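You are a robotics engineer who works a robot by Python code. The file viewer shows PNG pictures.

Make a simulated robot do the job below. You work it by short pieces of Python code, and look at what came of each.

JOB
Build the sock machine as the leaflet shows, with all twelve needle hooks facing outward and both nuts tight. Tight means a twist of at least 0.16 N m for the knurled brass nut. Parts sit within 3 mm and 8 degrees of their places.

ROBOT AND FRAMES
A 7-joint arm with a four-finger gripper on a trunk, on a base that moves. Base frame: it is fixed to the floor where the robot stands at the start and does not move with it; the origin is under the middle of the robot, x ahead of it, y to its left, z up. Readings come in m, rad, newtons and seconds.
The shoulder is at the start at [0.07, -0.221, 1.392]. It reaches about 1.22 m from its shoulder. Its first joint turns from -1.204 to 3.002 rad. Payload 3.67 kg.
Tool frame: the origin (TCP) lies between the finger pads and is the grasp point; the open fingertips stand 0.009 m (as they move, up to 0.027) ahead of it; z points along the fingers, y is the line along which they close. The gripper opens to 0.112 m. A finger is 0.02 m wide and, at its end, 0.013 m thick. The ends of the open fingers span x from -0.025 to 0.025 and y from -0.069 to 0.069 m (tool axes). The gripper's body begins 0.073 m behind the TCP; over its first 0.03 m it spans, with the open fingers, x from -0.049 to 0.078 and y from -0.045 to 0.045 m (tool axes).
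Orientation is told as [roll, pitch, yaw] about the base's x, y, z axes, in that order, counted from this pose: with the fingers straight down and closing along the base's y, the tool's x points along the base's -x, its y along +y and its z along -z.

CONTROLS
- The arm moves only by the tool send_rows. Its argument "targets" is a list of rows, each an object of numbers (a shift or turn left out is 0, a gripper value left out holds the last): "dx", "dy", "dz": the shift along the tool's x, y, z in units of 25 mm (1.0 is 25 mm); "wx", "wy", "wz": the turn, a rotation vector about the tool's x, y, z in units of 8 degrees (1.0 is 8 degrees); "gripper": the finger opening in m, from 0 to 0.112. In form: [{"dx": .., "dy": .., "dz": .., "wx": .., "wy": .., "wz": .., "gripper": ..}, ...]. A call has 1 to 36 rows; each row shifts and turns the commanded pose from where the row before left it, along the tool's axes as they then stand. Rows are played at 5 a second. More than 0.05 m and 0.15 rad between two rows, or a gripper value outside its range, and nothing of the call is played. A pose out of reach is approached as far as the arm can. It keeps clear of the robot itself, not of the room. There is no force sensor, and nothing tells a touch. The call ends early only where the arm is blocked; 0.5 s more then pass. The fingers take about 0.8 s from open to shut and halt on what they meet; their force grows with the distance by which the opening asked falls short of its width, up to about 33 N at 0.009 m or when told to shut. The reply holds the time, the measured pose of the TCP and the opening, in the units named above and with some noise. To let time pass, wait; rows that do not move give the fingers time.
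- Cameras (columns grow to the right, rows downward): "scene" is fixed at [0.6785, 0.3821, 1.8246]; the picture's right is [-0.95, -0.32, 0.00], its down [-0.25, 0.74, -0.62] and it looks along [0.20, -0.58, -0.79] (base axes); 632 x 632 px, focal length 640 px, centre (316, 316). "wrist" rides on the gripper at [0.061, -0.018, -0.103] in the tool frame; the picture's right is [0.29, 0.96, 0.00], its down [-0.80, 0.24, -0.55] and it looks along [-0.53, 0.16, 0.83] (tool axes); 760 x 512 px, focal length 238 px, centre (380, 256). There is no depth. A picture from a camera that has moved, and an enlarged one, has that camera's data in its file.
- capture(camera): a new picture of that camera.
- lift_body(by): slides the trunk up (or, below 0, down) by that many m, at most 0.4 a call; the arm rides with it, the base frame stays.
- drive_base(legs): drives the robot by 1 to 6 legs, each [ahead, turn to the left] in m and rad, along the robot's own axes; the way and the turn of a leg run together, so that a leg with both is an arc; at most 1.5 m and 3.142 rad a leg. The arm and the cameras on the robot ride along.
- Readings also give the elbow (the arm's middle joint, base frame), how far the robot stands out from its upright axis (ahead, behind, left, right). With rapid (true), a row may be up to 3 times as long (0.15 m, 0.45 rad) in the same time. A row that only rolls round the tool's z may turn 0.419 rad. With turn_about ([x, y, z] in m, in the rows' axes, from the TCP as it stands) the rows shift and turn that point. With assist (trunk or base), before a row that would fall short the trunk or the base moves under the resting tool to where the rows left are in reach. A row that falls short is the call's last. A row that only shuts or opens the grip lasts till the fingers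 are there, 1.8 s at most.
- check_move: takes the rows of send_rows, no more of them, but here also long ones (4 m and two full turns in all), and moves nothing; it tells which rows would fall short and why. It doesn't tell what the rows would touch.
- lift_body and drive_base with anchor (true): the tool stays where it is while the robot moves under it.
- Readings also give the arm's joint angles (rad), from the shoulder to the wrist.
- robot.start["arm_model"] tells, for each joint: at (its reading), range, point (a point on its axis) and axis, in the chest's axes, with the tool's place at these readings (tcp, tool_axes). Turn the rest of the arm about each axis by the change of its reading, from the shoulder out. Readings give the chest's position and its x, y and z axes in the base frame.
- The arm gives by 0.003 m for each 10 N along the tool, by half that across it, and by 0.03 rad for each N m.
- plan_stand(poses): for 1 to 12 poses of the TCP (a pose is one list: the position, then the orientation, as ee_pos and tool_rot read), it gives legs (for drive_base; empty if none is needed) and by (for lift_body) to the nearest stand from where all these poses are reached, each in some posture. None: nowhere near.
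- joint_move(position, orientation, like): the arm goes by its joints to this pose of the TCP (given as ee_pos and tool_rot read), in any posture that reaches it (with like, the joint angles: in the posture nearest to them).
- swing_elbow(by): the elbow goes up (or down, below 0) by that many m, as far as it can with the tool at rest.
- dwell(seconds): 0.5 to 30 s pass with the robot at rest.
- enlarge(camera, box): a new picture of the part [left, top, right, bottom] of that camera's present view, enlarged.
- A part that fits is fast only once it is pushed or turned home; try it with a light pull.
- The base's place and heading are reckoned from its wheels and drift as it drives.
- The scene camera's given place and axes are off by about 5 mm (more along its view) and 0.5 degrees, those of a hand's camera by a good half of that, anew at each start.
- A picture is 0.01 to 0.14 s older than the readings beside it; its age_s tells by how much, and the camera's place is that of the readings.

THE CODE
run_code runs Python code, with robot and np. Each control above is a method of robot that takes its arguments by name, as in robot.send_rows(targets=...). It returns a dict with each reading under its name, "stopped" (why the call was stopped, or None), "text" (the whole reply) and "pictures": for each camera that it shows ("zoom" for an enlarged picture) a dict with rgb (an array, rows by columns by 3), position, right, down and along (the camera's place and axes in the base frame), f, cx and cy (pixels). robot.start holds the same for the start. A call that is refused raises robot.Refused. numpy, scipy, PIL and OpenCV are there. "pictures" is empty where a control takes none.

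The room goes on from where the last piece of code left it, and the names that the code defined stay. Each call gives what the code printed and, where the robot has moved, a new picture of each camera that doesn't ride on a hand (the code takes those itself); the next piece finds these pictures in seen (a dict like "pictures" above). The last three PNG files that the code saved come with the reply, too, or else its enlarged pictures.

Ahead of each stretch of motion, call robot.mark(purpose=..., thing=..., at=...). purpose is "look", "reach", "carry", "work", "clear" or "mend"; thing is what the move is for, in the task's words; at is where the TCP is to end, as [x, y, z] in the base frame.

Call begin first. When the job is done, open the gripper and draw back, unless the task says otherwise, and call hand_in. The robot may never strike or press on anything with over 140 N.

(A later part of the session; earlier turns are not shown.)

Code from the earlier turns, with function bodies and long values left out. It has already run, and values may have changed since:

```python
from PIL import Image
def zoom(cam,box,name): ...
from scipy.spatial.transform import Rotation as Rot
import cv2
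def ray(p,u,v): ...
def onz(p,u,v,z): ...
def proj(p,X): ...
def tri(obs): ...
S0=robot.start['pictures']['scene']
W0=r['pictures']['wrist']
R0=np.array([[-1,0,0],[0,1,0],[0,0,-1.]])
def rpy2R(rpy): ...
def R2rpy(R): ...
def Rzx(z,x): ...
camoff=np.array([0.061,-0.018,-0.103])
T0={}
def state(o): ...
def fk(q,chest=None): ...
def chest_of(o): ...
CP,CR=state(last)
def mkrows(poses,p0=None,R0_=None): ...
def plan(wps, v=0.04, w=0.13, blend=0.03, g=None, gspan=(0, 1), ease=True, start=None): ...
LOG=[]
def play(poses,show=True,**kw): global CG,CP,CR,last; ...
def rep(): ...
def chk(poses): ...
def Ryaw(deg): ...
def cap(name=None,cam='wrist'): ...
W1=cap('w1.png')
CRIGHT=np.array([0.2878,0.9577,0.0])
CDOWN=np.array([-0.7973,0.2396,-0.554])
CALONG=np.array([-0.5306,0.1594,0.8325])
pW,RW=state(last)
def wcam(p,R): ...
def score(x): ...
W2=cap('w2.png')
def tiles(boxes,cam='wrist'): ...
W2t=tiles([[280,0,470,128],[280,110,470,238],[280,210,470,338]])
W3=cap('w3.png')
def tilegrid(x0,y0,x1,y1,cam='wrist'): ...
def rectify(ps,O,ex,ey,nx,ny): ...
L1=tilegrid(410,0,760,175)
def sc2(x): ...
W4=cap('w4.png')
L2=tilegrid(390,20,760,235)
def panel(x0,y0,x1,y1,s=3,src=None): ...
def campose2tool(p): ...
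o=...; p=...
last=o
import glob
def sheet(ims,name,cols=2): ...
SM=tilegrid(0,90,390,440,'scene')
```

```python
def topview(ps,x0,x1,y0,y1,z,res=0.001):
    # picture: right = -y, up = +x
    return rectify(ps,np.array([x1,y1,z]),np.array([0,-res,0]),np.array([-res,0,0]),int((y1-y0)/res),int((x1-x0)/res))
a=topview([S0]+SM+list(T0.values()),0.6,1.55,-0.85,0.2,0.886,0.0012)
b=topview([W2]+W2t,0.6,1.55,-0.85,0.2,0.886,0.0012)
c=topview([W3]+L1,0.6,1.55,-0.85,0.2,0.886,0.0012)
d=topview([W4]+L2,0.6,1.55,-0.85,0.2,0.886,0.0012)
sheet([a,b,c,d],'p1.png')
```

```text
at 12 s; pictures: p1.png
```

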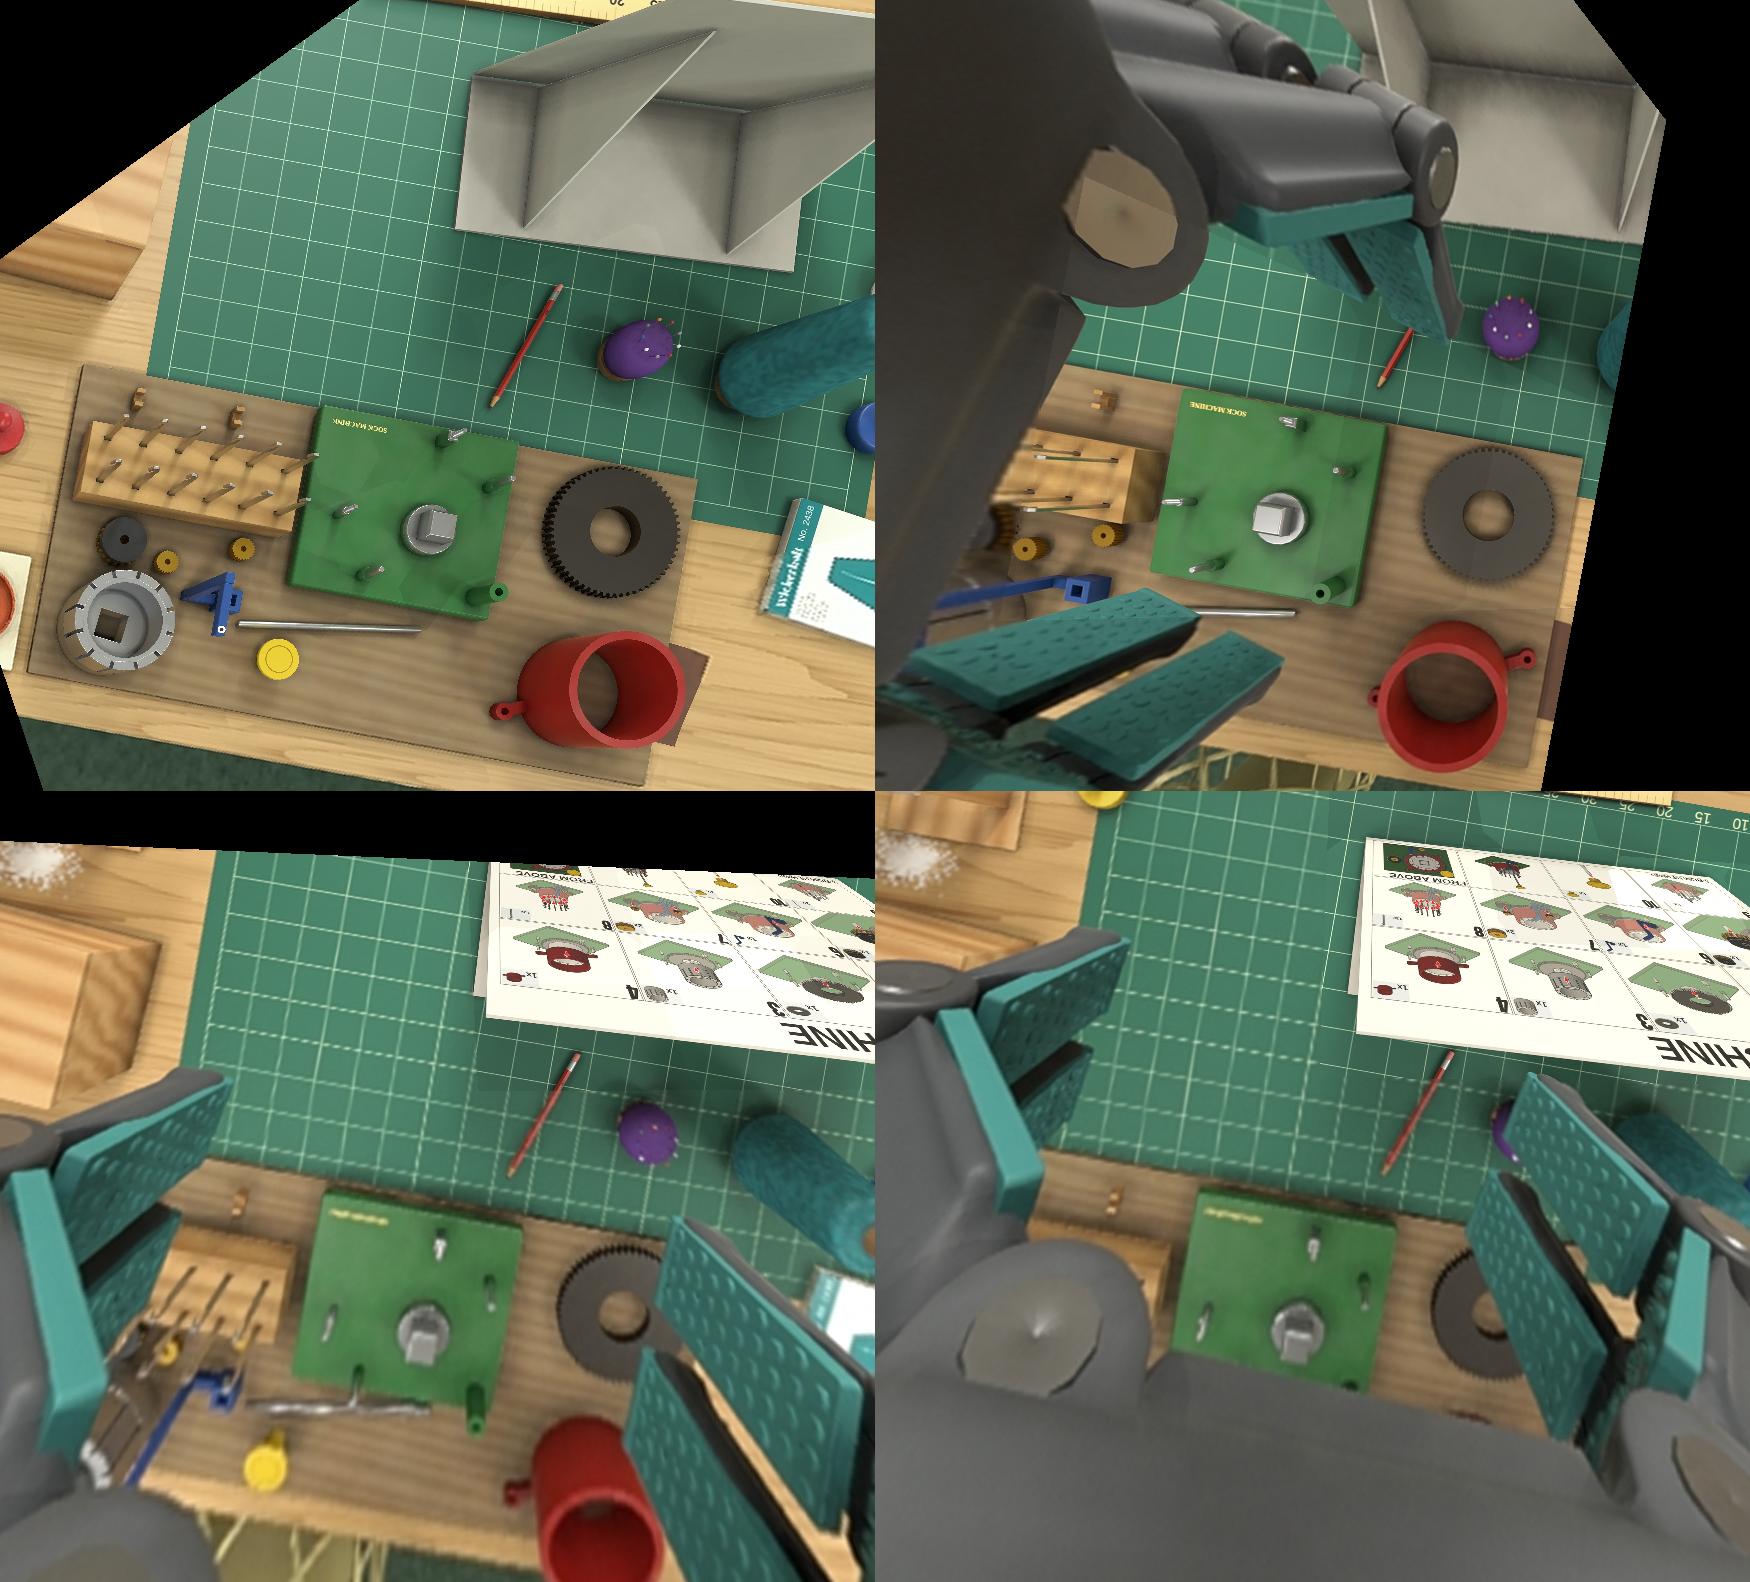

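```python
from scipy.optimize import least_squares
from scipy.ndimage import map_coordinates,gaussian_filter,gaussian_filter1d
class View:
    def __init__(s,pics,kind='wrist',o=None):
        s.raw=list(pics);s.kind=kind;s.o=o;p=s.raw[0]
        s.p0=np.array(p['position']);s.R0=Rot.from_matrix(np.stack([p['right'],p['down'],p['along']],1)).as_matrix()
        s.d=np.zeros(6);s.cmd=(CP.copy(),CR.copy())
    def pose(s,d=None,he=None,sc=None):
        d=s.d if d is None else d
        if s.kind=='wrist':
            he=HE if he is None else he
            p=s.p0+s.R0@he[:3];R=s.R0@Rot.from_rotvec(he[3:]).as_matrix()
        else:
            sc=SC if sc is None else sc
            p=s.p0+sc[:3];R=Rot.from_rotvec(sc[3:]).as_matrix()@s.R0
        return p+d[:3],Rot.from_rotvec(d[3:]).as_matrix()@R
    def pics(s):
        p,R=s.pose()
        return [dict(q,position=p,right=R[:,0],down=R[:,1],along=R[:,2]) for q in s.raw]
    def add(s,ps): s.raw+=list(ps)
HE=np.zeros(6);SC=np.array([0.02,-0.012,0,0,0,0.])
def nproj(pose,X):
    Y=(X-pose[0])@pose[1];return Y[...,:2]/Y[...,2:3]
def samp(img,uv):
    return np.stack([map_coordinates(img[...,c],[uv[...,1]-0.5,uv[...,0]-0.5],order=1,mode='nearest',output=float) for c in range(3)],-1)
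def search(view,X,T,rng_m,mode='edge',thr=4,sig=1.0,test=None,sel=None):
    # X points, T tangents; search +-rng_m (metres at that depth) along the image normal, in the sharpest picture holding the point
    pose=view.pose();xy=nproj(pose,X);t=nproj(pose,X+T*1e-4)-xy;t/=np.linalg.norm(t,axis=1)[:,None]+1e-12
    n=np.stack([-t[:,1],t[:,0]],1);dep=(X-pose[0])@pose[1][:,2]
    bi=np.full(len(X),-1);bm=np.zeros(len(X))
    for k,q in enumerate(view.raw):
        uv=xy*q['f']+[q['cx'],q['cy']];H,W=q['rgb'].shape[:2]
        m=np.minimum(np.minimum(uv[:,0],W-uv[:,0]),np.minimum(uv[:,1],H-uv[:,1]))-3
        sc_=np.where((m>0)&(dep>0.02),q['f']*10+m,0);u=sc_>bm;bi[u]=k;bm[u]=sc_[u]
    out=[]
    for k in set(bi)-{-1}:
        q=view.raw[k];I=np.where(bi==k)[0];uv=xy[I]*q['f']+[q['cx'],q['cy']]
        rp=np.maximum(rng_m/dep[I]*q['f'],1.5);K=int(np.ceil(rp.max()))+6;s=np.arange(-K,K+0.01,0.5)
        pr=sum(samp(q['rgb'],uv[:,None]+s[None,:,None]*n[I][:,None]+a*t[I][:,None]) for a in (-1.5,0,1.5))/3
        if mode=='ridge': resp=-gaussian_filter1d(pr[...,0],sig*2,axis=1,order=2)*(sig*2)**2
        elif mode=='dark': resp=gaussian_filter1d(pr.mean(-1),sig*2,axis=1,order=2)*(sig*2)**2
        else:
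            gr=gaussian_filter1d(pr,sig*2,axis=1,order=1)*2
            resp=np.linalg.norm(gr,axis=-1)/1.732 if mode=='edge' else gr@np.asarray(mode,float)
        r2=np.where(np.abs(s)[None]<=rp[:,None],resp,-1e9);j=r2.argmax(1)
        for a,i in enumerate(I):
            jj=j[a];y0,y1,y2=resp[a,jj-1:jj+2]
            if y1<thr or y1<y0 or y1<y2: continue
            if test is not None and not test(pr[a,max(jj-10,0)],pr[a,min(jj+10,len(s)-1)]): continue
            off=s[jj]+0.5*0.5*(y0-y2)/(y0-2*y1+y2-1e-9)
            out.append((i,*(xy[i]+n[i]*off/q['f']),*n[i],q['f'],y1))
    return np.array(out).reshape(-1,7)
def eres(pose,X,ob): # residual in pixels
    return ((nproj(pose,X[ob[:,0].astype(int)])-ob[:,1:3])*ob[:,3:5]).sum(1)*ob[:,5]
MAT=np.array([1.0453,-0.5206,0.886,-0.175,0.045,0.0458])
LI=[(i,j+f,0) for i in range(-1,13) for j in range(-8,12) for f in (0.2,0.35,0.5,0.65,0.8)]+[(i+f,j,1) for i in range(-1,12) for j in range(-8,13) for f in (0.2,0.35,0.5,0.65,0.8)]
LI=np.array(LI)
def matpts(m):
    c,s=np.cos(m[3]),np.sin(m[3]);ex=np.array([c,s,0]);ey=np.array([-s,c,0])
    return m[:3]+LI[:,:1]*m[4]*ex+LI[:,1:2]*m[5]*ey,np.where(LI[:,2:3]==0,ey,ex)
def isgreen(a,b): return all(x[1]>x[0]*1.25 and x[2]>x[0]*1.1 and x[1]>x[2]*1.1 and x[1]<175 for x in (a,b))
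VS=View([S0]+SM+list(T0.values()),'scene')
V1=View([W1]);V2=View([W2]+W2t);V3=View([W3]+L1)
V4=View([cap()]+tilegrid(240,0,760,290))
def fitmat_single(v,rng,it=3):
    for r_ in rng:
        X,T=matpts(MAT);ob=search(v,X,T,r_,'ridge',thr=3,sig=1.2,test=isgreen)
        f=lambda d:np.concatenate([eres(v.pose(d),X,ob),d/np.array([.02,.02,.02,.02,.02,.02])])
        rs=least_squares(f,v.d,loss='cauchy',f_scale=max(1,r_*300),x_scale=0.001);v.d=rs.x
    e=eres(v.pose(),X,ob);print(len(ob),'med px',np.median(np.abs(e)).round(2),v.d*1000)
for v in (VS,V1,V2,V3,V4): fitmat_single(v,[0.012,0.006,0.003])
```

```text
1338 med px 0.52 [ -6.7023  -7.6659 -14.2765  -5.7919 -12.2368   2.9988]
275 med px 0.07 [-0.1388  6.0388 -2.2928 -4.3482 -4.3693 -2.9949]
540 med px 0.3 [-1.1655  2.3824 -0.0211 -5.0013 -2.6638 -2.2428]
972 med px 0.15 [-6.0169 -0.2505 -3.2014  4.5368  0.3098 -3.1644]
1257 med px 0.69 [-7.73   -1.1376 -1.0212  4.4858  0.3264 -2.8829]
at 12 s; pictures: 129_zoom.png, 130_zoom.png, 131_zoom.png
```

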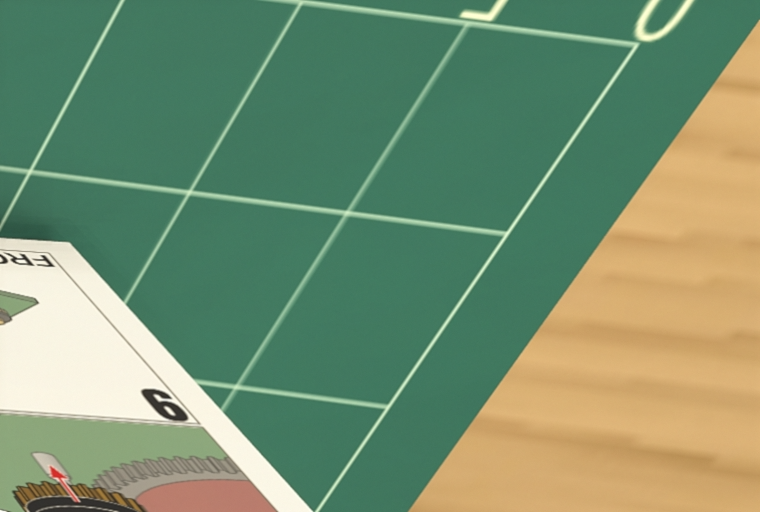

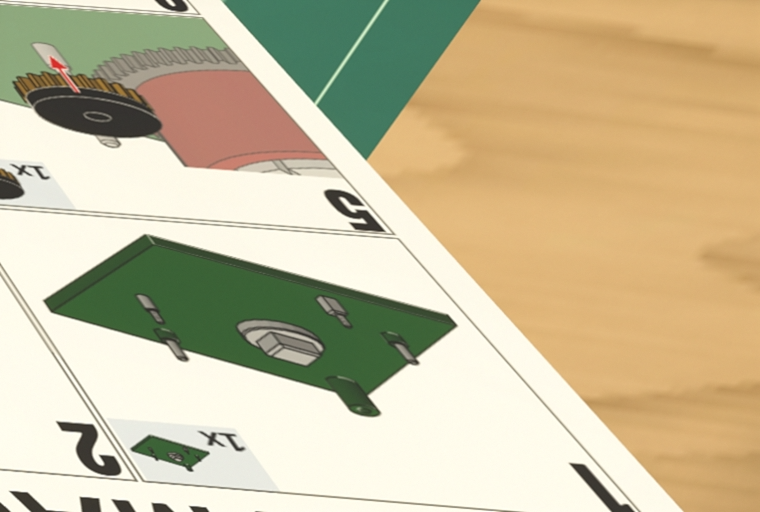

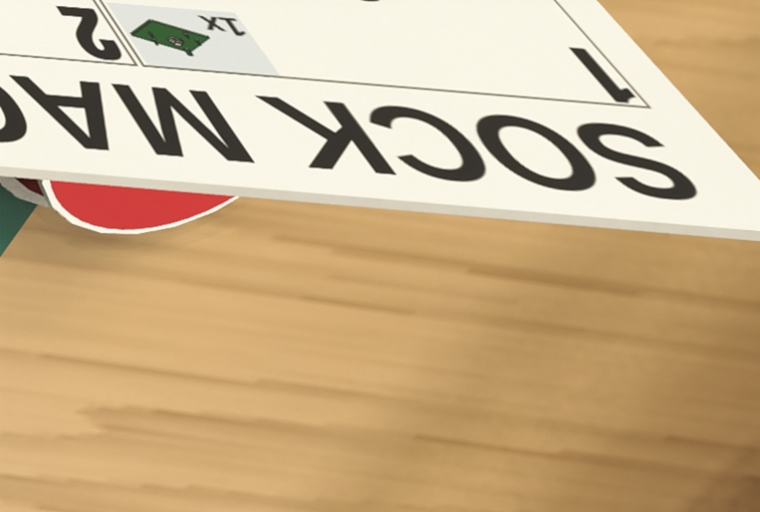

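```python
SC=SC+VS.d;VS.d=np.zeros(6)
def jointmat(views,sp=0.001,sr=0.0015):
    global MAT,HE,SC
    X,T=matpts(MAT);obs=[search(v,X,T,0.002,'ridge',thr=3,sig=1.2,test=isgreen) for v in [VS]+views]
    def f(x):
        m,he,sc=x[:6],x[6:12],x[12:18];X,_=matpts(m);r=[eres(VS.pose(np.zeros(6),he,sc),X,obs[0])*0.5]
        pr=[he/np.array([.003]*3+[.005]*3),(sc-np.array([0.015,-0.012,0,0,0,0]))/np.array([.02,.02,.008,.01,.01,.012])]
        for k,v in enumerate(views):
            d=x[18+6*k:24+6*k];r.append(eres(v.pose(d,he,sc),X,obs[k+1])*0.5);pr.append(d/np.array([sp]*3+[sr]*3))
        r=np.concatenate(r);r=np.sign(r)*np.sqrt(np.log1p(r*r))
        return np.concatenate([r]+pr)
    x0=np.concatenate([MAT,HE,SC]+[v.d for v in views]);rs=least_squares(f,x0,x_scale=0.001);x=rs.x
    MAT,HE,SC=x[:6],x[6:12],x[12:18]
    for k,v in enumerate(views): v.d=x[18+6*k:24+6*k]
    sd=np.sqrt(np.diag(np.linalg.inv(rs.jac.T@rs.jac)))
    X,_=matpts(MAT)
    print('MAT',MAT,sd[:6]*1000,'\nHE',HE*1000,sd[6:12]*1000,'\nSC',SC*1000)
    for v,ob in zip([VS]+views,obs): print(len(ob),np.median(np.abs(eres(v.pose(),X,ob))).round(2),v.d*1000)
jointmat([V1,V2,V3,V4]);jointmat([V1,V2,V3,V4])
```

```text
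MAT [ 1.0488 -0.5239  0.8786 -0.1733  0.0458  0.0468] [0.871  0.9149 3.4161 3.1119 0.1741 0.1782] 
HE [-1.0478 -0.922  -2.3753  2.4301 -2.8288 -1.2801] [1.2218 1.9023 2.2805 1.0001 1.8845 2.6393] 
SC [10.9345 -3.6367 -2.9105 -7.079  -9.9903  3.581 ]
1338 0.45 [0. 0. 0. 0. 0. 0.]
276 0.1 [-0.0542  0.1433 -0.2327  0.155   0.1649 -0.0513]
541 0.27 [ 0.1608 -0.2221 -0.1428 -0.6921  0.6622  0.3998]
972 0.13 [ 0.5238  0.4161 -0.3336  0.7362  0.1769  0.4588]
1256 0.44 [-0.6185 -0.3627  0.7551  0.4433  0.5039 -0.8524]
MAT [ 1.0488 -0.5239  0.8785 -0.1733  0.0458  0.0468] [0.8714 0.915  3.4191 3.1138 0.1742 0.1783] 
HE [-1.0436 -0.9274 -2.3346  2.5173 -2.8434 -1.2178] [1.222  1.9031 2.2819 1.0032 1.8847 2.6423] 
SC [10.9543 -3.5602 -2.9287 -7.0754 -9.9959  3.5258]
1339 0.45 [0. 0. 0. 0. 0. 0.]
274 0.09 [-0.0479  0.1422 -0.236   0.1723  0.1606 -0.082 ]
541 0.27 [ 0.1547 -0.2232 -0.1415 -0.6635  0.6327  0.4014]
968 0.13 [ 0.5072  0.4442 -0.3358  0.693   0.1125  0.4697]
1255 0.44 [-0.6021 -0.3888  0.7597  0.4752  0.5149 -0.8359]
at 12 s; pictures: none, as the robot has not moved
```

```python
def circ(c,r,n=90,a0=0,a1=360):
    a=np.radians(np.linspace(a0,a1,n,endpoint=False));z=np.zeros(n)
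    return np.array(c)+r*np.stack([np.cos(a),np.sin(a),z],1),np.stack([-np.sin(a),np.cos(a),z],1)
def seg(a,b,n=12,m=0.08):
    a=np.array(a,float);b=np.array(b,float);t=np.linspace(m,1-m,n)[:,None]
    return a+t*(b-a),np.tile((b-a)/np.linalg.norm(b-a),(n,1))
def cat(L): return np.concatenate([l[0] for l in L]),np.concatenate([l[1] for l in L])
def fit(model,x0,views,rngs=(0.004,0.002,0.001),prior=None,mode='edge',thr=3,sig=1.0,quiet=False):
    # model(x,view)->(X,T)
    x=np.array(x0,float);x0=x.copy();prior=np.full(len(x),0.02) if prior is None else np.array(prior,float)
    for r_ in rngs:
        obs=[search(v,*model(x,v),r_,mode,thr,sig) for v in views];poses=[v.pose() for v in views]
        fs=max(0.7,r_*700)
        def f(y):
            r=np.concatenate([eres(P,model(y,v)[0],ob) for v,P,ob in zip(views,poses,obs)])/fs
            return np.concatenate([np.sign(r)*np.sqrt(np.log1p(r*r)),(y-x0)/prior])
        rs=least_squares(f,x,x_scale=0.001);x=rs.x
    if not quiet:
        es=[np.abs(eres(P,model(x,v)[0],ob)) for v,P,ob in zip(views,poses,obs)]
        print(np.round(x,4),'| inl/n/med',[(int((e<1.5).sum()),len(e),round(float(np.median(e)),2) if len(e) else None) for e in es])
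    return x
def crop(view,X,half,size=500,pts=None,lines=None):
    # virtual picture aimed at X, +-half metres, with model points drawn
    p,R=view.pose();X=np.array(X,float);dist=np.linalg.norm(X-p);z=(X-p)/dist
    x=R[:,0]-z*(R[:,0]@z);x/=np.linalg.norm(x);y=np.cross(z,x);s=2*half/size
    im=rectify(view.pics(),X-(x+y)*(half-s/2),x*s,y*s,size,size).copy()
    cam=dict(position=p,right=x,down=y,along=z,f=dist/s,cx=size/2,cy=size/2,rgb=im.copy())
    if pts is not None:
        for u,v in proj(cam,np.atleast_2d(pts)):
            if abs(u)<5000 and abs(v)<5000: cv2.circle(im,(int((u-0.5)*16),int((v-0.5)*16)),14,(255,0,255),-1,cv2.LINE_AA,4)
    return dict(cam,rgb=im)
mc=lambda x,v:circ(x[:3],x[3])
g0,_=tri([(VS.pics()[0],352.5,235.5),(V2.pics()[0],396,111)]);print(g0)
gh=fit(mc,[*g0,0.029],[VS,V2])
h0,_=tri([(VS.pics()[0],316.5,310),(V2.pics()[0],416,249)]);print(h0)
s0,_=tri([(VS.pics()[0],445,253),(V2.pics()[0],547,117)]);print(s0)
ms=lambda x,v:cat([circ(x[:3],x[3]),circ(x[:3],x[4])])
sh=fit(ms,[*s0,0.057,0.066],[VS,V2,V1])
sheet([crop(v,gh[:3],0.09,pts=cat([mc(gh,0),circ(gh[:3],0.078)])[0]) for v in (VS,V2,V1)]+[crop(v,sh[:3],0.1,pts=ms(sh,0)[0]) for v in (VS,V2,V1)],'p1.png',3)
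```

```text
[ 0.9347 -0.5421  0.8974]
[ 0.9346 -0.5403  0.899   0.0303] | inl/n/med [(85, 86, 0.19), (90, 90, 0.13)]
[ 0.932 -0.309  0.927]
[ 0.7408 -0.5004  0.9516]
[ 0.7425 -0.4972  0.9548  0.0564  0.0656] | inl/n/med [(179, 180, 0.11), (179, 179, 0.12), (177, 177, 0.24)]
at 12 s; pictures: p1.png
```

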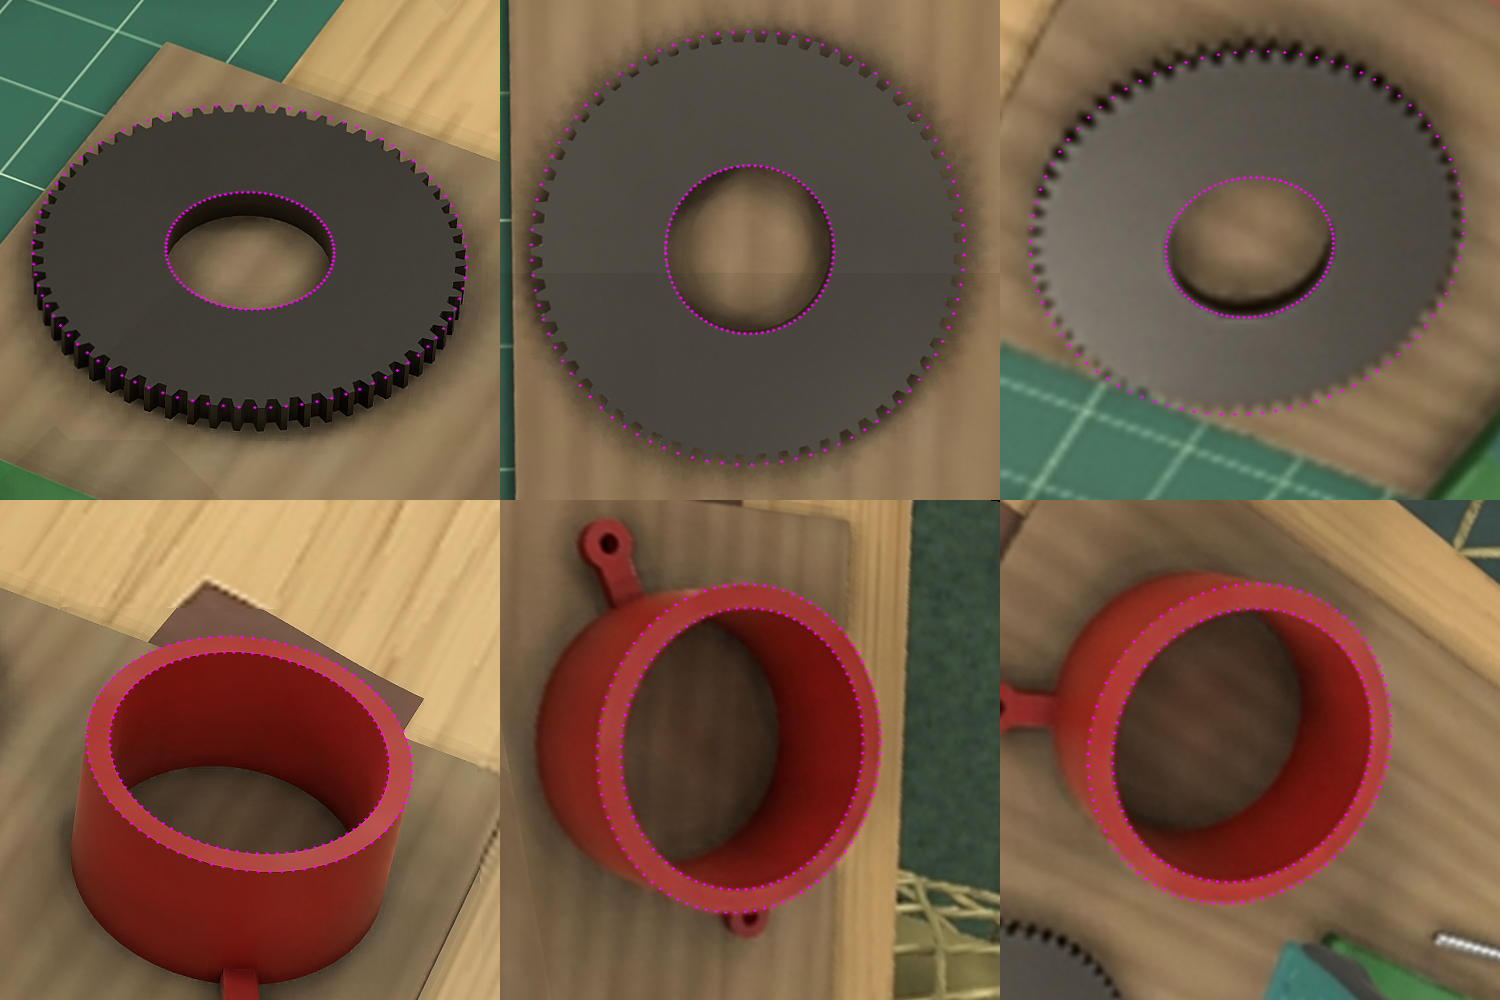

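```python
def corr(v,p): 
    P,R=v.pose();return dict(p,position=P,right=R[:,0],down=R[:,1],along=R[:,2])
Th=corr(VS,T0['hub']);Tw=corr(V2,W2t[2]);Ts=corr(VS,T0['sock'])
F={}
for n,a,b in [('pinA',(Th,237,41),(Tw,410,52)),('pinB',(Th,403,495),(Tw,662,278)),('studC',(Th,11,123),(Tw,321,176)),('studP',(Th,133,510),(Tw,530,336)),('sock',(Ts,315,287),(Tw,710,35)),('sq',(Th,314,270),(Tw,545,167))]:
    F[n],e=tri([a,b]);print(n,F[n],e)
def rot2(a): return np.array([np.cos(a),np.sin(a),0]),np.array([-np.sin(a),np.cos(a),0])
def square(c,hx,hy,a,n=10,m=0.12):
    ex,ey=rot2(a);c=np.array(c);P=[c+ex*hx+ey*hy,c-ex*hx+ey*hy,c-ex*hx-ey*hy,c+ex*hx-ey*hy]
    return cat([seg(P[i],P[(i+1)%4],n,m) for i in range(4)])
msq=lambda x,v:square(x[:3],x[3],x[3],x[4])
sq=fit(msq,[*F['sq'],0.0135,-0.17],[VS,V2],rngs=(0.0015,0.001),prior=[.02,.02,.02,.02,.2])
so=fit(lambda x,v:cat([circ(x[:3],x[3],40),circ(x[:3],x[4],40)]),[*F['sock'],0.0045,0.011],[VS,V2],rngs=(0.002,0.001))
hb=fit(mc,[sq[0],sq[1],sq[2]-0.021,0.029],[VS,V2],rngs=(0.002,0.001))
pl=fit(lambda x,v:square(x[:3],x[3],x[4],x[5],25,0.05),[0.953,-0.295,0.899,0.111,0.120,-0.17],[VS,V2],rngs=(0.008,0.004,0.002),prior=[.02]*5+[.2])
cy0=onz(VS.pics()[0],307,517,0.957)
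cy=fit(lambda x,v:cat([circ([x[0],x[1],0.957],x[2]),circ([x[0],x[1],0.957],x[3])]),[cy0[0],cy0[1],0.042,0.055],[VS])
P=np.concatenate([msq(sq,0)[0],circ(so[:3],so[4],30)[0],mc(hb,0)[0],square(pl[:3],pl[3],pl[4],pl[5],25)[0],np.array(list(F.values()))])
sheet([crop(v,[0.95,-0.30,0.91],0.15,800,pts=P) for v in (VS,V2)],'p1.png')
```

```text
pinA [ 0.9839 -0.3826  0.94  ] [0.0002, 0.0002]
pinB [ 0.8795 -0.2324  0.94  ] [0.0, 0.0]
studC [ 1.0374 -0.327   0.9412] [0.0002, 0.0002]
studP [ 0.9508 -0.2036  0.9387] [0.0001, 0.0001]
sock [ 0.8544 -0.3662  0.9397] [0.0, 0.0]
sq [ 0.9318 -0.3074  0.934 ] [0.0004, 0.0004]
[ 0.9315 -0.3073  0.9345  0.0137 -0.1794] | inl/n/med [(40, 40, 0.17), (40, 40, 0.42)]
[ 0.854  -0.3659  0.94    0.0044  0.0109] | inl/n/med [(78, 79, 0.12), (72, 72, 0.18)]
[ 0.9316 -0.3071  0.9161  0.0287] | inl/n/med [(76, 83, 0.38), (84, 84, 0.26)]
[ 0.9558 -0.2936  0.8927  0.1109  0.1196 -0.1809] | inl/n/med [(78, 87, 0.53), (25, 68, 2.97)]
[0.8176 0.0662 0.042  0.0558] | inl/n/med [(170, 174, 0.18)]
at 12 s; pictures: p1.png
```

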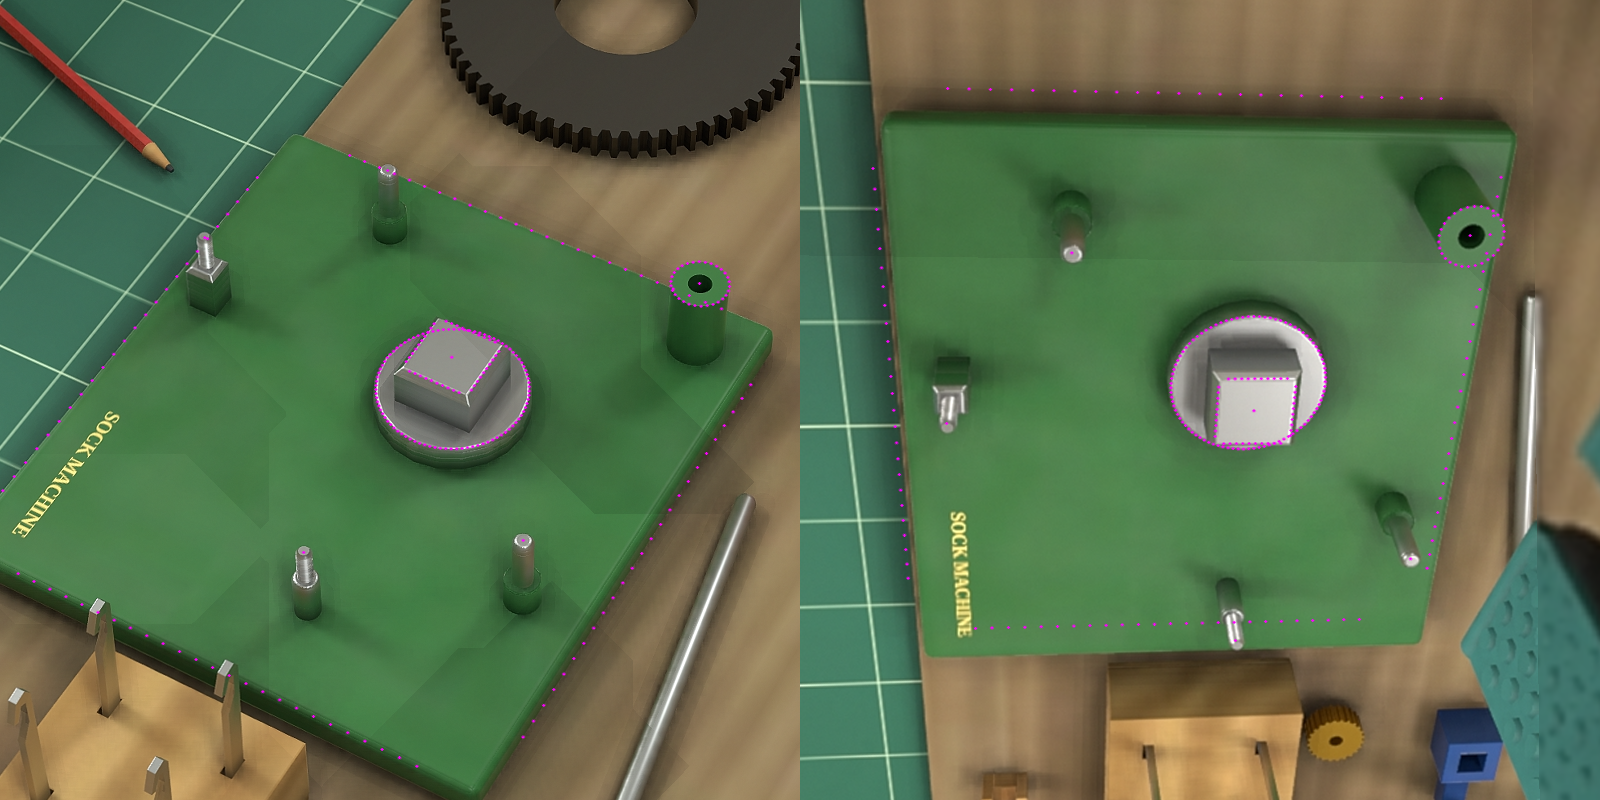

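```python
pl=fit(lambda x,v:square(x[:3],x[3],x[4],x[5],25,0.05),[0.9558,-0.2856,0.903,0.110,0.119,-0.18],[VS,V2],rngs=(0.003,0.002,0.001),prior=[.02]*5+[.2])
YP=np.degrees(pl[5]);print(YP)
Fopen=tiles([[170,150,296,235],[190,210,316,295],[450,220,576,305],[440,280,566,365]])
ex,ey=rot2(np.radians(YP))
Pg=np.array([gh[0],gh[1],0.985])-ey*0.0475
path=plan([([1.15,-0.45,1.24],Ryaw(90)),([0.97,-0.56,1.10],Ryaw(15)),(Pg,Ryaw(YP))],blend=0.1,g=0.078,gspan=(0.5,1))
chk(path)
robot.mark(purpose='reach',thing='gear ring',at=[Pg[0],Pg[1],0.914])
play(path)
def snap(boxes=None,grid=None):
    ps=[cap()]
    if boxes: ps+=tiles(boxes)
    if grid: ps+=tilegrid(*grid)
    return View(ps,'wrist',last)
V5=snap(grid=(150,0,640,340));Image.fromarray(V5.raw[0]['rgb']).save('w1.png')
```

```text
[ 0.9557 -0.2861  0.9035  0.1068  0.1183 -0.1791] | inl/n/med [(85, 96, 0.22), (93, 93, 0.24)]
-10.259110292303456
24 every row is in reach
t 17.2 p [ 0.925  -0.5857  0.9856] err mm [-1.1724  1.3825  0.6   ] rot err deg [-0.1127  0.0208 -0.3979] gap 0.0776 q [2.183, 0.34, -0.501, 1.876, 0.681, -0.36, -1.021] trunk [-0.84, 0.0]
at 17 s; pictures: scene, w1.png
```

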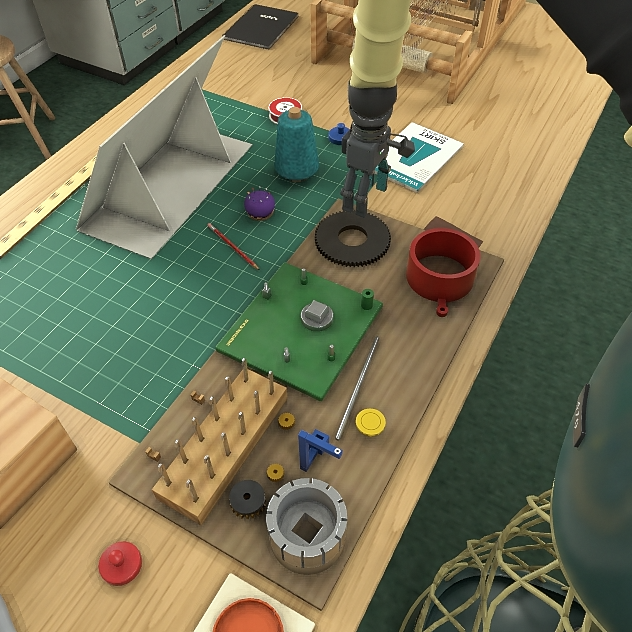

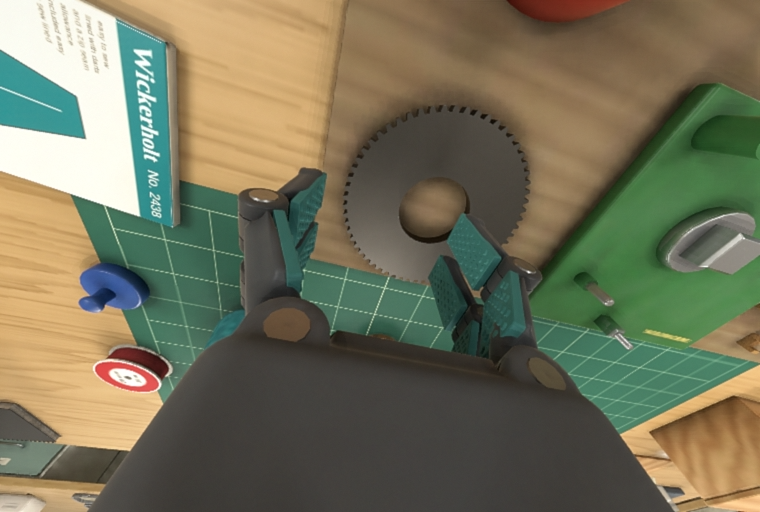

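```python
V5.add(tilegrid(620,80,760,350))
FE={}  # name -> dict(x,model,views,mode,prior)
FE['gear0']=dict(x=gh.copy(),m=lambda x:circ(x[:3],x[3],60),views=[VS,V2,V5,V1])
FE['shell0']=dict(x=sh.copy(),m=lambda x:cat([circ(x[:3],x[3],60),circ(x[:3],x[4],60)]),views=[VS,V2,V1])
FE['sock']=dict(x=so.copy(),m=lambda x:cat([circ(x[:3],x[3],30),circ(x[:3],x[4],30)]),views=[VS,V2])
FE['sq']=dict(x=sq.copy(),m=lambda x:square(x[:3],x[3],x[3],x[4]),views=[VS,V2,V5])
FE['plate']=dict(x=pl.copy(),m=lambda x:square(x[:3],x[3],x[4],x[5],20,0.05),views=[VS,V2,V5])
def BA(views,rng=0.0015,sp=0.001,sr=0.0015,show=True):
    global MAT,HE,SC
    allv=[VS]+views;X,T=matpts(MAT)
    mo=[search(v,X,T,max(rng,0.002),'ridge',thr=3,sig=1.2,test=isgreen) for v in allv]
    mo=[o[::max(1,len(o)//300)] for o in mo]
    names=list(FE);off={};k=18+6*len(views)
    for n in names: off[n]=(k,k+len(FE[n]['x']));k+=len(FE[n]['x'])
    fo={n:[(allv.index(v),search(v,*FE[n]['m'](FE[n]['x']),rng)) for v in FE[n]['views'] if v in allv] for n in names}
    x0=np.concatenate([MAT,HE,SC]+[v.d for v in views]+[FE[n]['x'] for n in names])
    def f(x):
        m,he,sc=x[:6],x[6:12],x[12:18];X,_=matpts(m)
        ds=[np.zeros(6)]+[x[18+6*k:24+6*k] for k in range(len(views))];Ps=[v.pose(d,he,sc) for v,d in zip(allv,ds)]
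        r=[eres(P,X,o)*0.6 for P,o in zip(Ps,mo)]
        for n in names:
            Xf=FE[n]['m'](x[off[n][0]:off[n][1]])[0];r+=[eres(Ps[i],Xf,o)/max(0.8,rng*500) for i,o in fo[n]]
        r=np.concatenate(r);r=np.sign(r)*np.sqrt(np.log1p(r*r))
        pr=[he/np.array([.003]*3+[.005]*3),(sc-np.array([0.012,-0.006,0,0,0,0]))/np.array([.02,.02,.008,.01,.01,.012]),(x[off[names[0]][0]:]-x0[off[names[0]][0]:])/0.02]+[d/np.array([sp]*3+[sr]*3) for d in ds[1:]]
        return np.concatenate([r]+pr)
    rs=least_squares(f,x0,x_scale=0.001,max_nfev=25);x=rs.x
    MAT,HE,SC=x[:6],x[6:12],x[12:18]
    for k,v in enumerate(views): v.d=x[18+6*k:24+6*k]
    for n in names: FE[n]['x']=x[off[n][0]:off[n][1]]
    if show:
        sd=np.sqrt(np.diag(np.linalg.inv(rs.jac.T@rs.jac)));X,_=matpts(MAT)
        print('MAT',MAT,sd[:3]*1000,'\nHE',HE*1000,sd[6:12]*1000,'\nSC',SC*1000)
        for v,ob in zip(allv,mo): print(len(ob),np.median(np.abs(eres(v.pose(),X,ob))).round(2) if len(ob) else '-',v.d*1000)
        for n in names: print(n,FE[n]['x'],[(len(o),round(float(np.median(np.abs(eres(allv[i].pose(),FE[n]['m'](FE[n]['x'])[0],o)))),2)) for i,o in fo[n] if len(o)])
VW=[V1,V2,V3,V4,V5]
BA(VW,0.003,show=False);BA(VW,0.0012)
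def ssnap(X,n=1):
    u,v=proj(VS.pics()[0],X);u=np.clip(u,53*n,632-53*n);v=np.clip(v,53*n,632-53*n)
    return View(tilegrid(u-52.5*n+(n-1)*4,v-52.5*n+(n-1)*4,u+52.5*n-(n-1)*4,v+52.5*n-(n-1)*4,'scene'),'scene')
Sg=ssnap(CP+[0,0,0.01])
def toolpose(v):
    p,R=v.pose();Rc=Rot.from_matrix(np.stack([CRIGHT,CDOWN,CALONG],1)).as_matrix()
    Rn=R@Rot.from_rotvec(HE[3:]).as_matrix().T;pn=p-Rn@HE[:3];Rt=Rn@Rc.T
    return pn-Rt@camoff,Rt
pt,Rt=toolpose(V5);print(pt,np.degrees(R2rpy(Rt)))
sheet([Sg.raw[0],crop(V5,pt+Rt@[0.015,0.04,0.005],0.035,632),crop(V5,pt+Rt@[0.015,-0.04,0.005],0.035,632)],'p1.png',3)
```

```text
MAT [ 1.0495 -0.524   0.8783 -0.172   0.0458  0.0468] [0.5939 0.5781 2.8092] 
HE [-1.79   -1.1011 -2.4357  2.8301 -1.8858 -1.8749] [0.9288 1.5838 2.1543 0.829  1.5769 2.2836] 
SC [ 10.1834  -3.6576  -2.9717  -7.2042 -10.1327   4.7803]
335 0.42 [0. 0. 0. 0. 0. 0.]
274 0.1 [ 0.5584  0.0507  0.6463  0.5733  0.6415 -0.2895]
540 0.24 [ 0.3794  0.0263 -0.2525 -0.403   0.5696  0.652 ]
323 0.13 [ 0.4155  0.2864 -0.3833  0.7518 -0.0947  0.6765]
314 0.45 [-0.4959 -0.4345  0.6978  0.7339  0.6339 -0.6016]
414 0.26 [-0.8484  0.0619 -0.6617 -0.1564 -0.1034 -0.3776]
gear0 [ 0.9353 -0.5404  0.8989  0.0303] [(53, 0.15), (57, 0.14), (41, 0.31), (46, 0.15)]
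shell0 [ 0.743  -0.4974  0.9547  0.0564  0.0656] [(120, 0.1), (118, 0.13), (119, 0.12)]
sock [ 0.8544 -0.3661  0.9398  0.0044  0.0109] [(60, 0.11), (53, 0.18)]
sq [ 0.9318 -0.3074  0.9344  0.0137 -0.1759] [(40, 0.04), (40, 0.33), (34, 0.32)]
plate [ 0.9559 -0.2861  0.9033  0.1068  0.1183 -0.1778] [(74, 0.17), (71, 0.29), (36, 0.59)]
[ 0.9244 -0.586   0.9845] [ -0.0702  -0.0009 -10.7335]
at 17 s; pictures: p1.png
```

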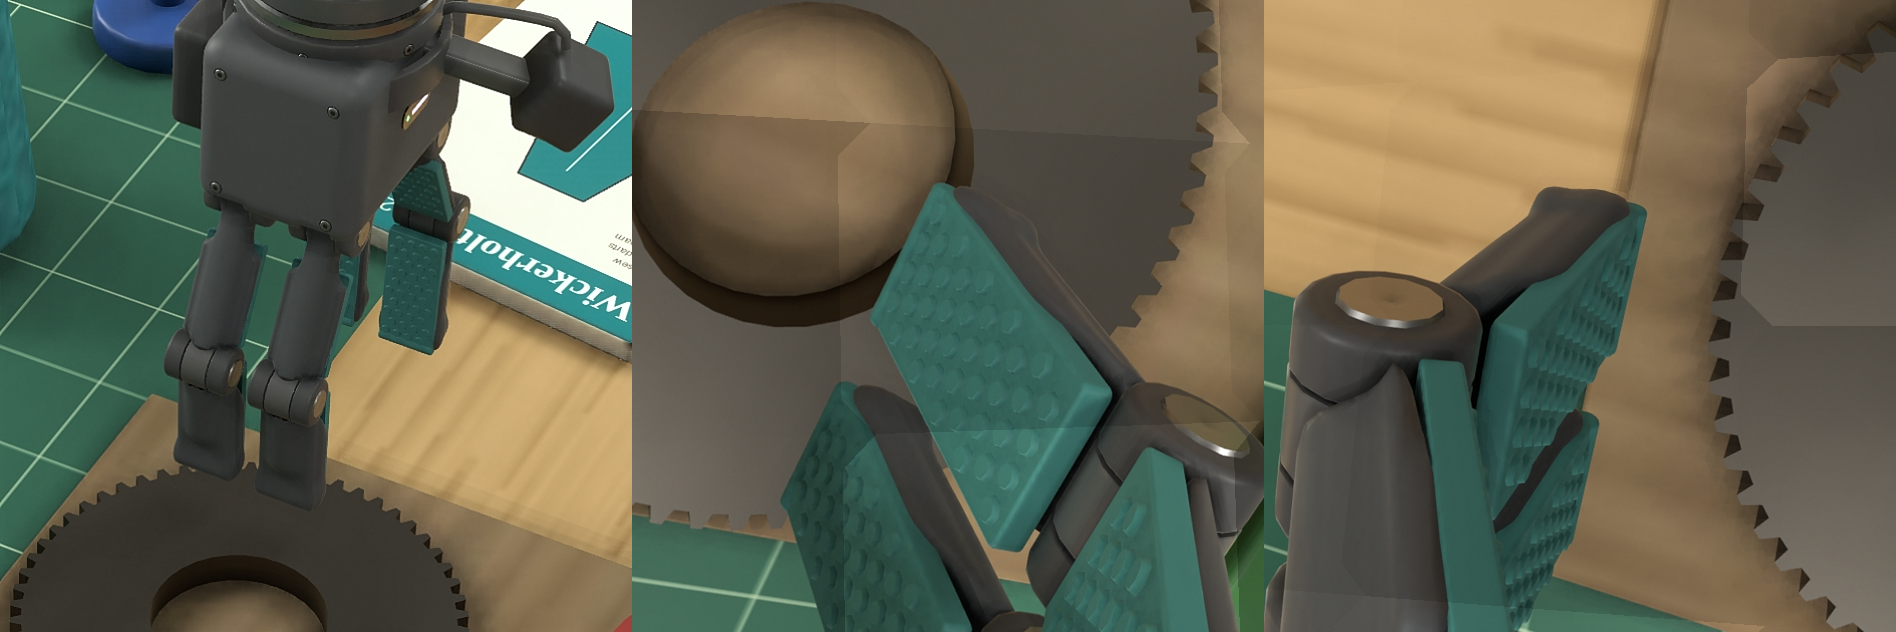

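```python
cA=crop(V5,pt+Rt@[0.015,0.04,0.005],0.035,632);cB=crop(V5,pt+Rt@[0.015,-0.04,0.005],0.035,632);sg=Sg.pics()[0]
tt=lambda X:Rt.T@(X-pt)*1000
for a,b in [((433,353),(381,206)),((379,339),(352,353))]:
    X,e=tri([(sg,*a),(cB,*b)]);print(tt(X),e)
def onplane(p,u,v,P0,n):
    o,d=ray(p,u,v);return o+d*((P0-o)@n)/(d@n)
g=last['finger_gap']/2
for c,uv,s in [(cB,(381,206),-1),(cB,(352,353),-1),(cB,(334,416),-1),(cB,(250,325),-1),(cA,(305,184),1),(cA,(240,322),1),(cA,(208,384),1),(cA,(149,503),1),(cA,(450,400),1),(cA,(362,545),1)]:
    print(uv,tt(onplane(c,*uv,pt+Rt[:,1]*g*s,Rt[:,1])))
for c,uv in [(cB,(275,190)),(cB,(268,215)),(cA,(390,215)),(cA,(403,235))]:
    print('back',tt(onplane(c,*uv,pt+Rt[:,0]*0.024,Rt[:,0])))
```

```text
[ 24.1015 -37.9735  21.6626] [0.0, 0.0]
[  3.7678 -37.6357  23.4775] [0.0004, 0.0004]
(381, 206) [ 22.239  -38.8     27.6122]
(352, 353) [ -0.6113 -38.8     31.9422]
(334, 416) [ -8.9552 -38.8     28.3588]
(250, 325) [ 27.6477 -38.8    -29.255 ]
(305, 184) [24.321  38.8    20.0402]
(240, 322) [ 5.1445 38.8    19.2777]
(208, 384) [-4.5192 38.8    19.6424]
(149, 503) [-23.9624  38.8     19.7298]
(450, 400) [ 24.2301  38.8    -25.533 ]
(362, 545) [  7.3216  38.8    -25.1117]
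back [ 24.     -50.1701  17.0792]
back [ 24.     -48.1173   7.6321]
back [24.     51.2639 20.5604]
back [24.     50.7656 14.7198]
at 17 s; pictures: none, as the robot has not moved
```

```python
print('cone top',tri([(V3.pics()[0],594,243),(VS.pics()[0],295,112)]))
sq=FE['sq']['x'];pl=FE['plate']['x'];gh=FE['gear0']['x']
HUB=sq[:2].copy();YP=np.degrees(pl[5]);ex,ey=rot2(pl[5])
def bossm(x,v):
    c=np.array([*HUB,0]);L=[]
    p=v.pose()[0]
    for sx,sy in [(1,0),(-1,0),(0,1),(0,-1)]:
        n=ex*sx+ey*sy;t=np.cross([0,0,1],n)
        if (p-c)@n>0.05:
            L.append(seg(c+n*x[0]+t*x[0]+[0,0,x[1]],c+n*x[0]-t*x[0]+[0,0,x[1]]))
            L.append(seg(c+n*x[0]+t*x[0]+[0,0,x[2]],c+n*x[0]-t*x[0]+[0,0,x[2]]))
            for s in (1,-1): L.append(seg(c+n*x[0]+s*t*x[0]+[0,0,x[1]],c+n*x[0]+s*t*x[0]+[0,0,x[2]],8))
    return cat(L)
bo=fit(bossm,[0.016,0.916,0.932],[VS,V2,V5],rngs=(0.0015,0.0008))
hb=fit(lambda x,v:circ([*HUB,x[0]],x[1]),[0.916,0.0287],[VS,V2,V5],rngs=(0.001,0.0007))
sheet([crop(v,[*HUB,0.918],0.04,600,pts=np.concatenate([bossm(bo,v)[0],circ([*HUB,hb[0]],hb[1],40)[0],circ([*HUB,pl[2]],0.030,40)[0]])) for v in (VS,V2,V5)],'p1.png',3)
```

```text
cone top (array([ 1.1244, -0.7215,  1.033 ]), [0.0012, 0.0012])
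[0.0159 0.916  0.9315] | inl/n/med [(50, 52, 0.17), (62, 65, 0.29), (25, 34, 0.19)]
[0.9159 0.0286] | inl/n/med [(77, 80, 0.37), (83, 84, 0.32), (32, 65, 1.51)]
at 17 s; pictures: p1.png
```

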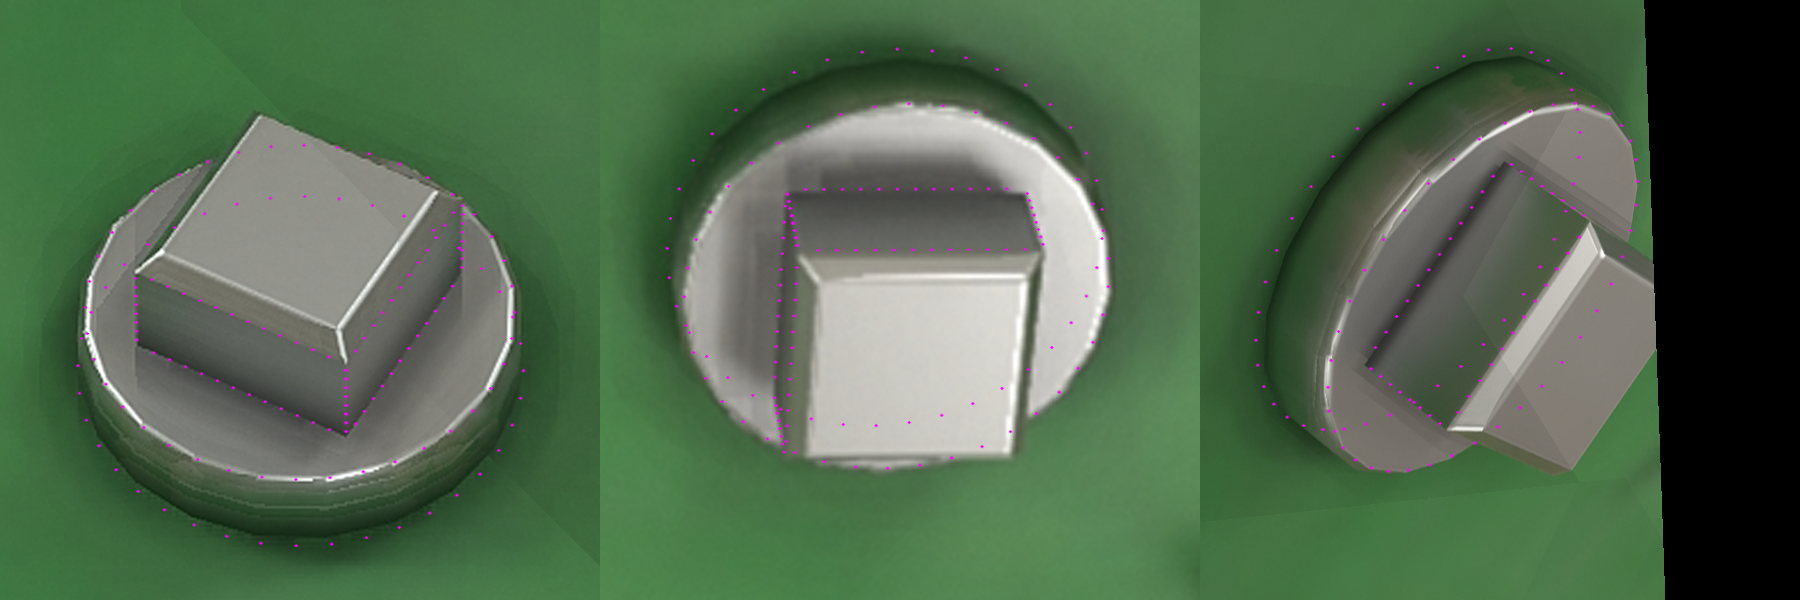

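```python
def tipz(g): return 0.027-0.071+np.sqrt(0.071**2-(g/2-0.0086)**2)
def Rlean(yaw,pitch): return Rot.from_euler('ZY',[np.radians(yaw),np.radians(pitch)]).as_matrix()@R0
RG=Rlean(YP,40)
CORN=np.array([-0.0245,0.0005,tipz(0.048)])
Cg=np.array([gh[0],gh[1],gh[2]-0.0086])-ey*0.0535+ex*0.0015
Pgg=Cg-RG@CORN;print(Pgg)
path=plan([(Pgg+[0,0,0.016],RG)],g=0.064);chk(path)
play(path)
def loc(v,feats,rngs=(0.003,0.0015,0.001),sp=0.0015,sr=0.002,mat=True,quiet=False):
    # locate one view against the known features
    Xs=[FE[n]['m'](FE[n]['x']) for n in feats];Xm,Tm=matpts(MAT)
    for r_ in rngs:
        obs=[search(v,X,T,r_) for X,T in Xs];om=search(v,Xm,Tm,max(r_,0.002),'ridge',thr=3,sig=1.2,test=isgreen) if mat else np.zeros((0,7))
        fs=max(0.8,r_*700)
        def f(d):
            P=v.pose(d);r=np.concatenate([eres(P,X[0],o) for X,o in zip(Xs,obs)]+[eres(P,Xm,om)*0.7])/fs
            return np.concatenate([np.sign(r)*np.sqrt(np.log1p(r*r)),d/np.array([sp]*3+[sr]*3)])
        v.d=least_squares(f,v.d,x_scale=0.001).x
    P=v.pose()
    if not quiet: print('loc d',v.d*1000,[(n,int((np.abs(eres(P,X[0],o))<1.5).sum()),len(o)) for n,X,o in zip(feats,Xs,obs)],'mat',len(om),np.median(np.abs(eres(P,Xm,om))).round(2) if len(om) else '')
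    p,R=toolpose(v)
    if not quiet: print('tool',p,'minus cmd mm',(p-v.cmd[0])*1000,'rot deg',np.degrees(Rot.from_matrix(R@v.cmd[1].T).as_rotvec()))
    return p,R
V6=snap(grid=(290,120,760,340));pt,Rt=loc(V6,['gear0','plate','sq'])
Sg=ssnap([gh[0],gh[1]-0.03,0.91]);g=last['finger_gap']
def padpts(p,R,g,n=8):
    L=[]
    for s in (1,-1):
        for x0,x1 in ((0.005,0.025),(-0.025,-0.005)):
            z=tipz(g);c=[np.array([x,s*g/2+0.0005,zz]) for x,zz in ((x0,z-0.045),(x0,z),(x1,z),(x1,z-0.045))]
            L+=[seg(p+R@c[i],p+R@c[i+1],n,0) for i in range(3)]
    return cat(L)[0]
sheet([V6.raw[0],crop(Sg,pt,0.07,700,pts=padpts(pt,Rt,g))],'p1.png')
```

```text
[ 0.9248 -0.5934  0.9255]
7 every row is in reach
t 19.1 p [ 0.9235 -0.5927  0.9412] err mm [-1.2629  0.6879 -0.2826] rot err deg [-0.2499  0.0965 -0.2491] gap 0.064 q [1.768, 0.148, -0.656, 1.419, 0.422, -1.187, -0.658] trunk [-0.84, 0.0]
loc d [ 1.3987 -1.4845  1.5507 -1.2495  2.3827  0.0598] [('gear0', 2, 10), ('plate', 29, 29), ('sq', 27, 28)] mat 80 0.18
tool [ 0.9254 -0.5933  0.9425] minus cmd mm [0.6124 0.0892 1.04  ] rot deg [-0.2566  0.2923 -0.1981]
at 19 s; pictures: scene, p1.png
```

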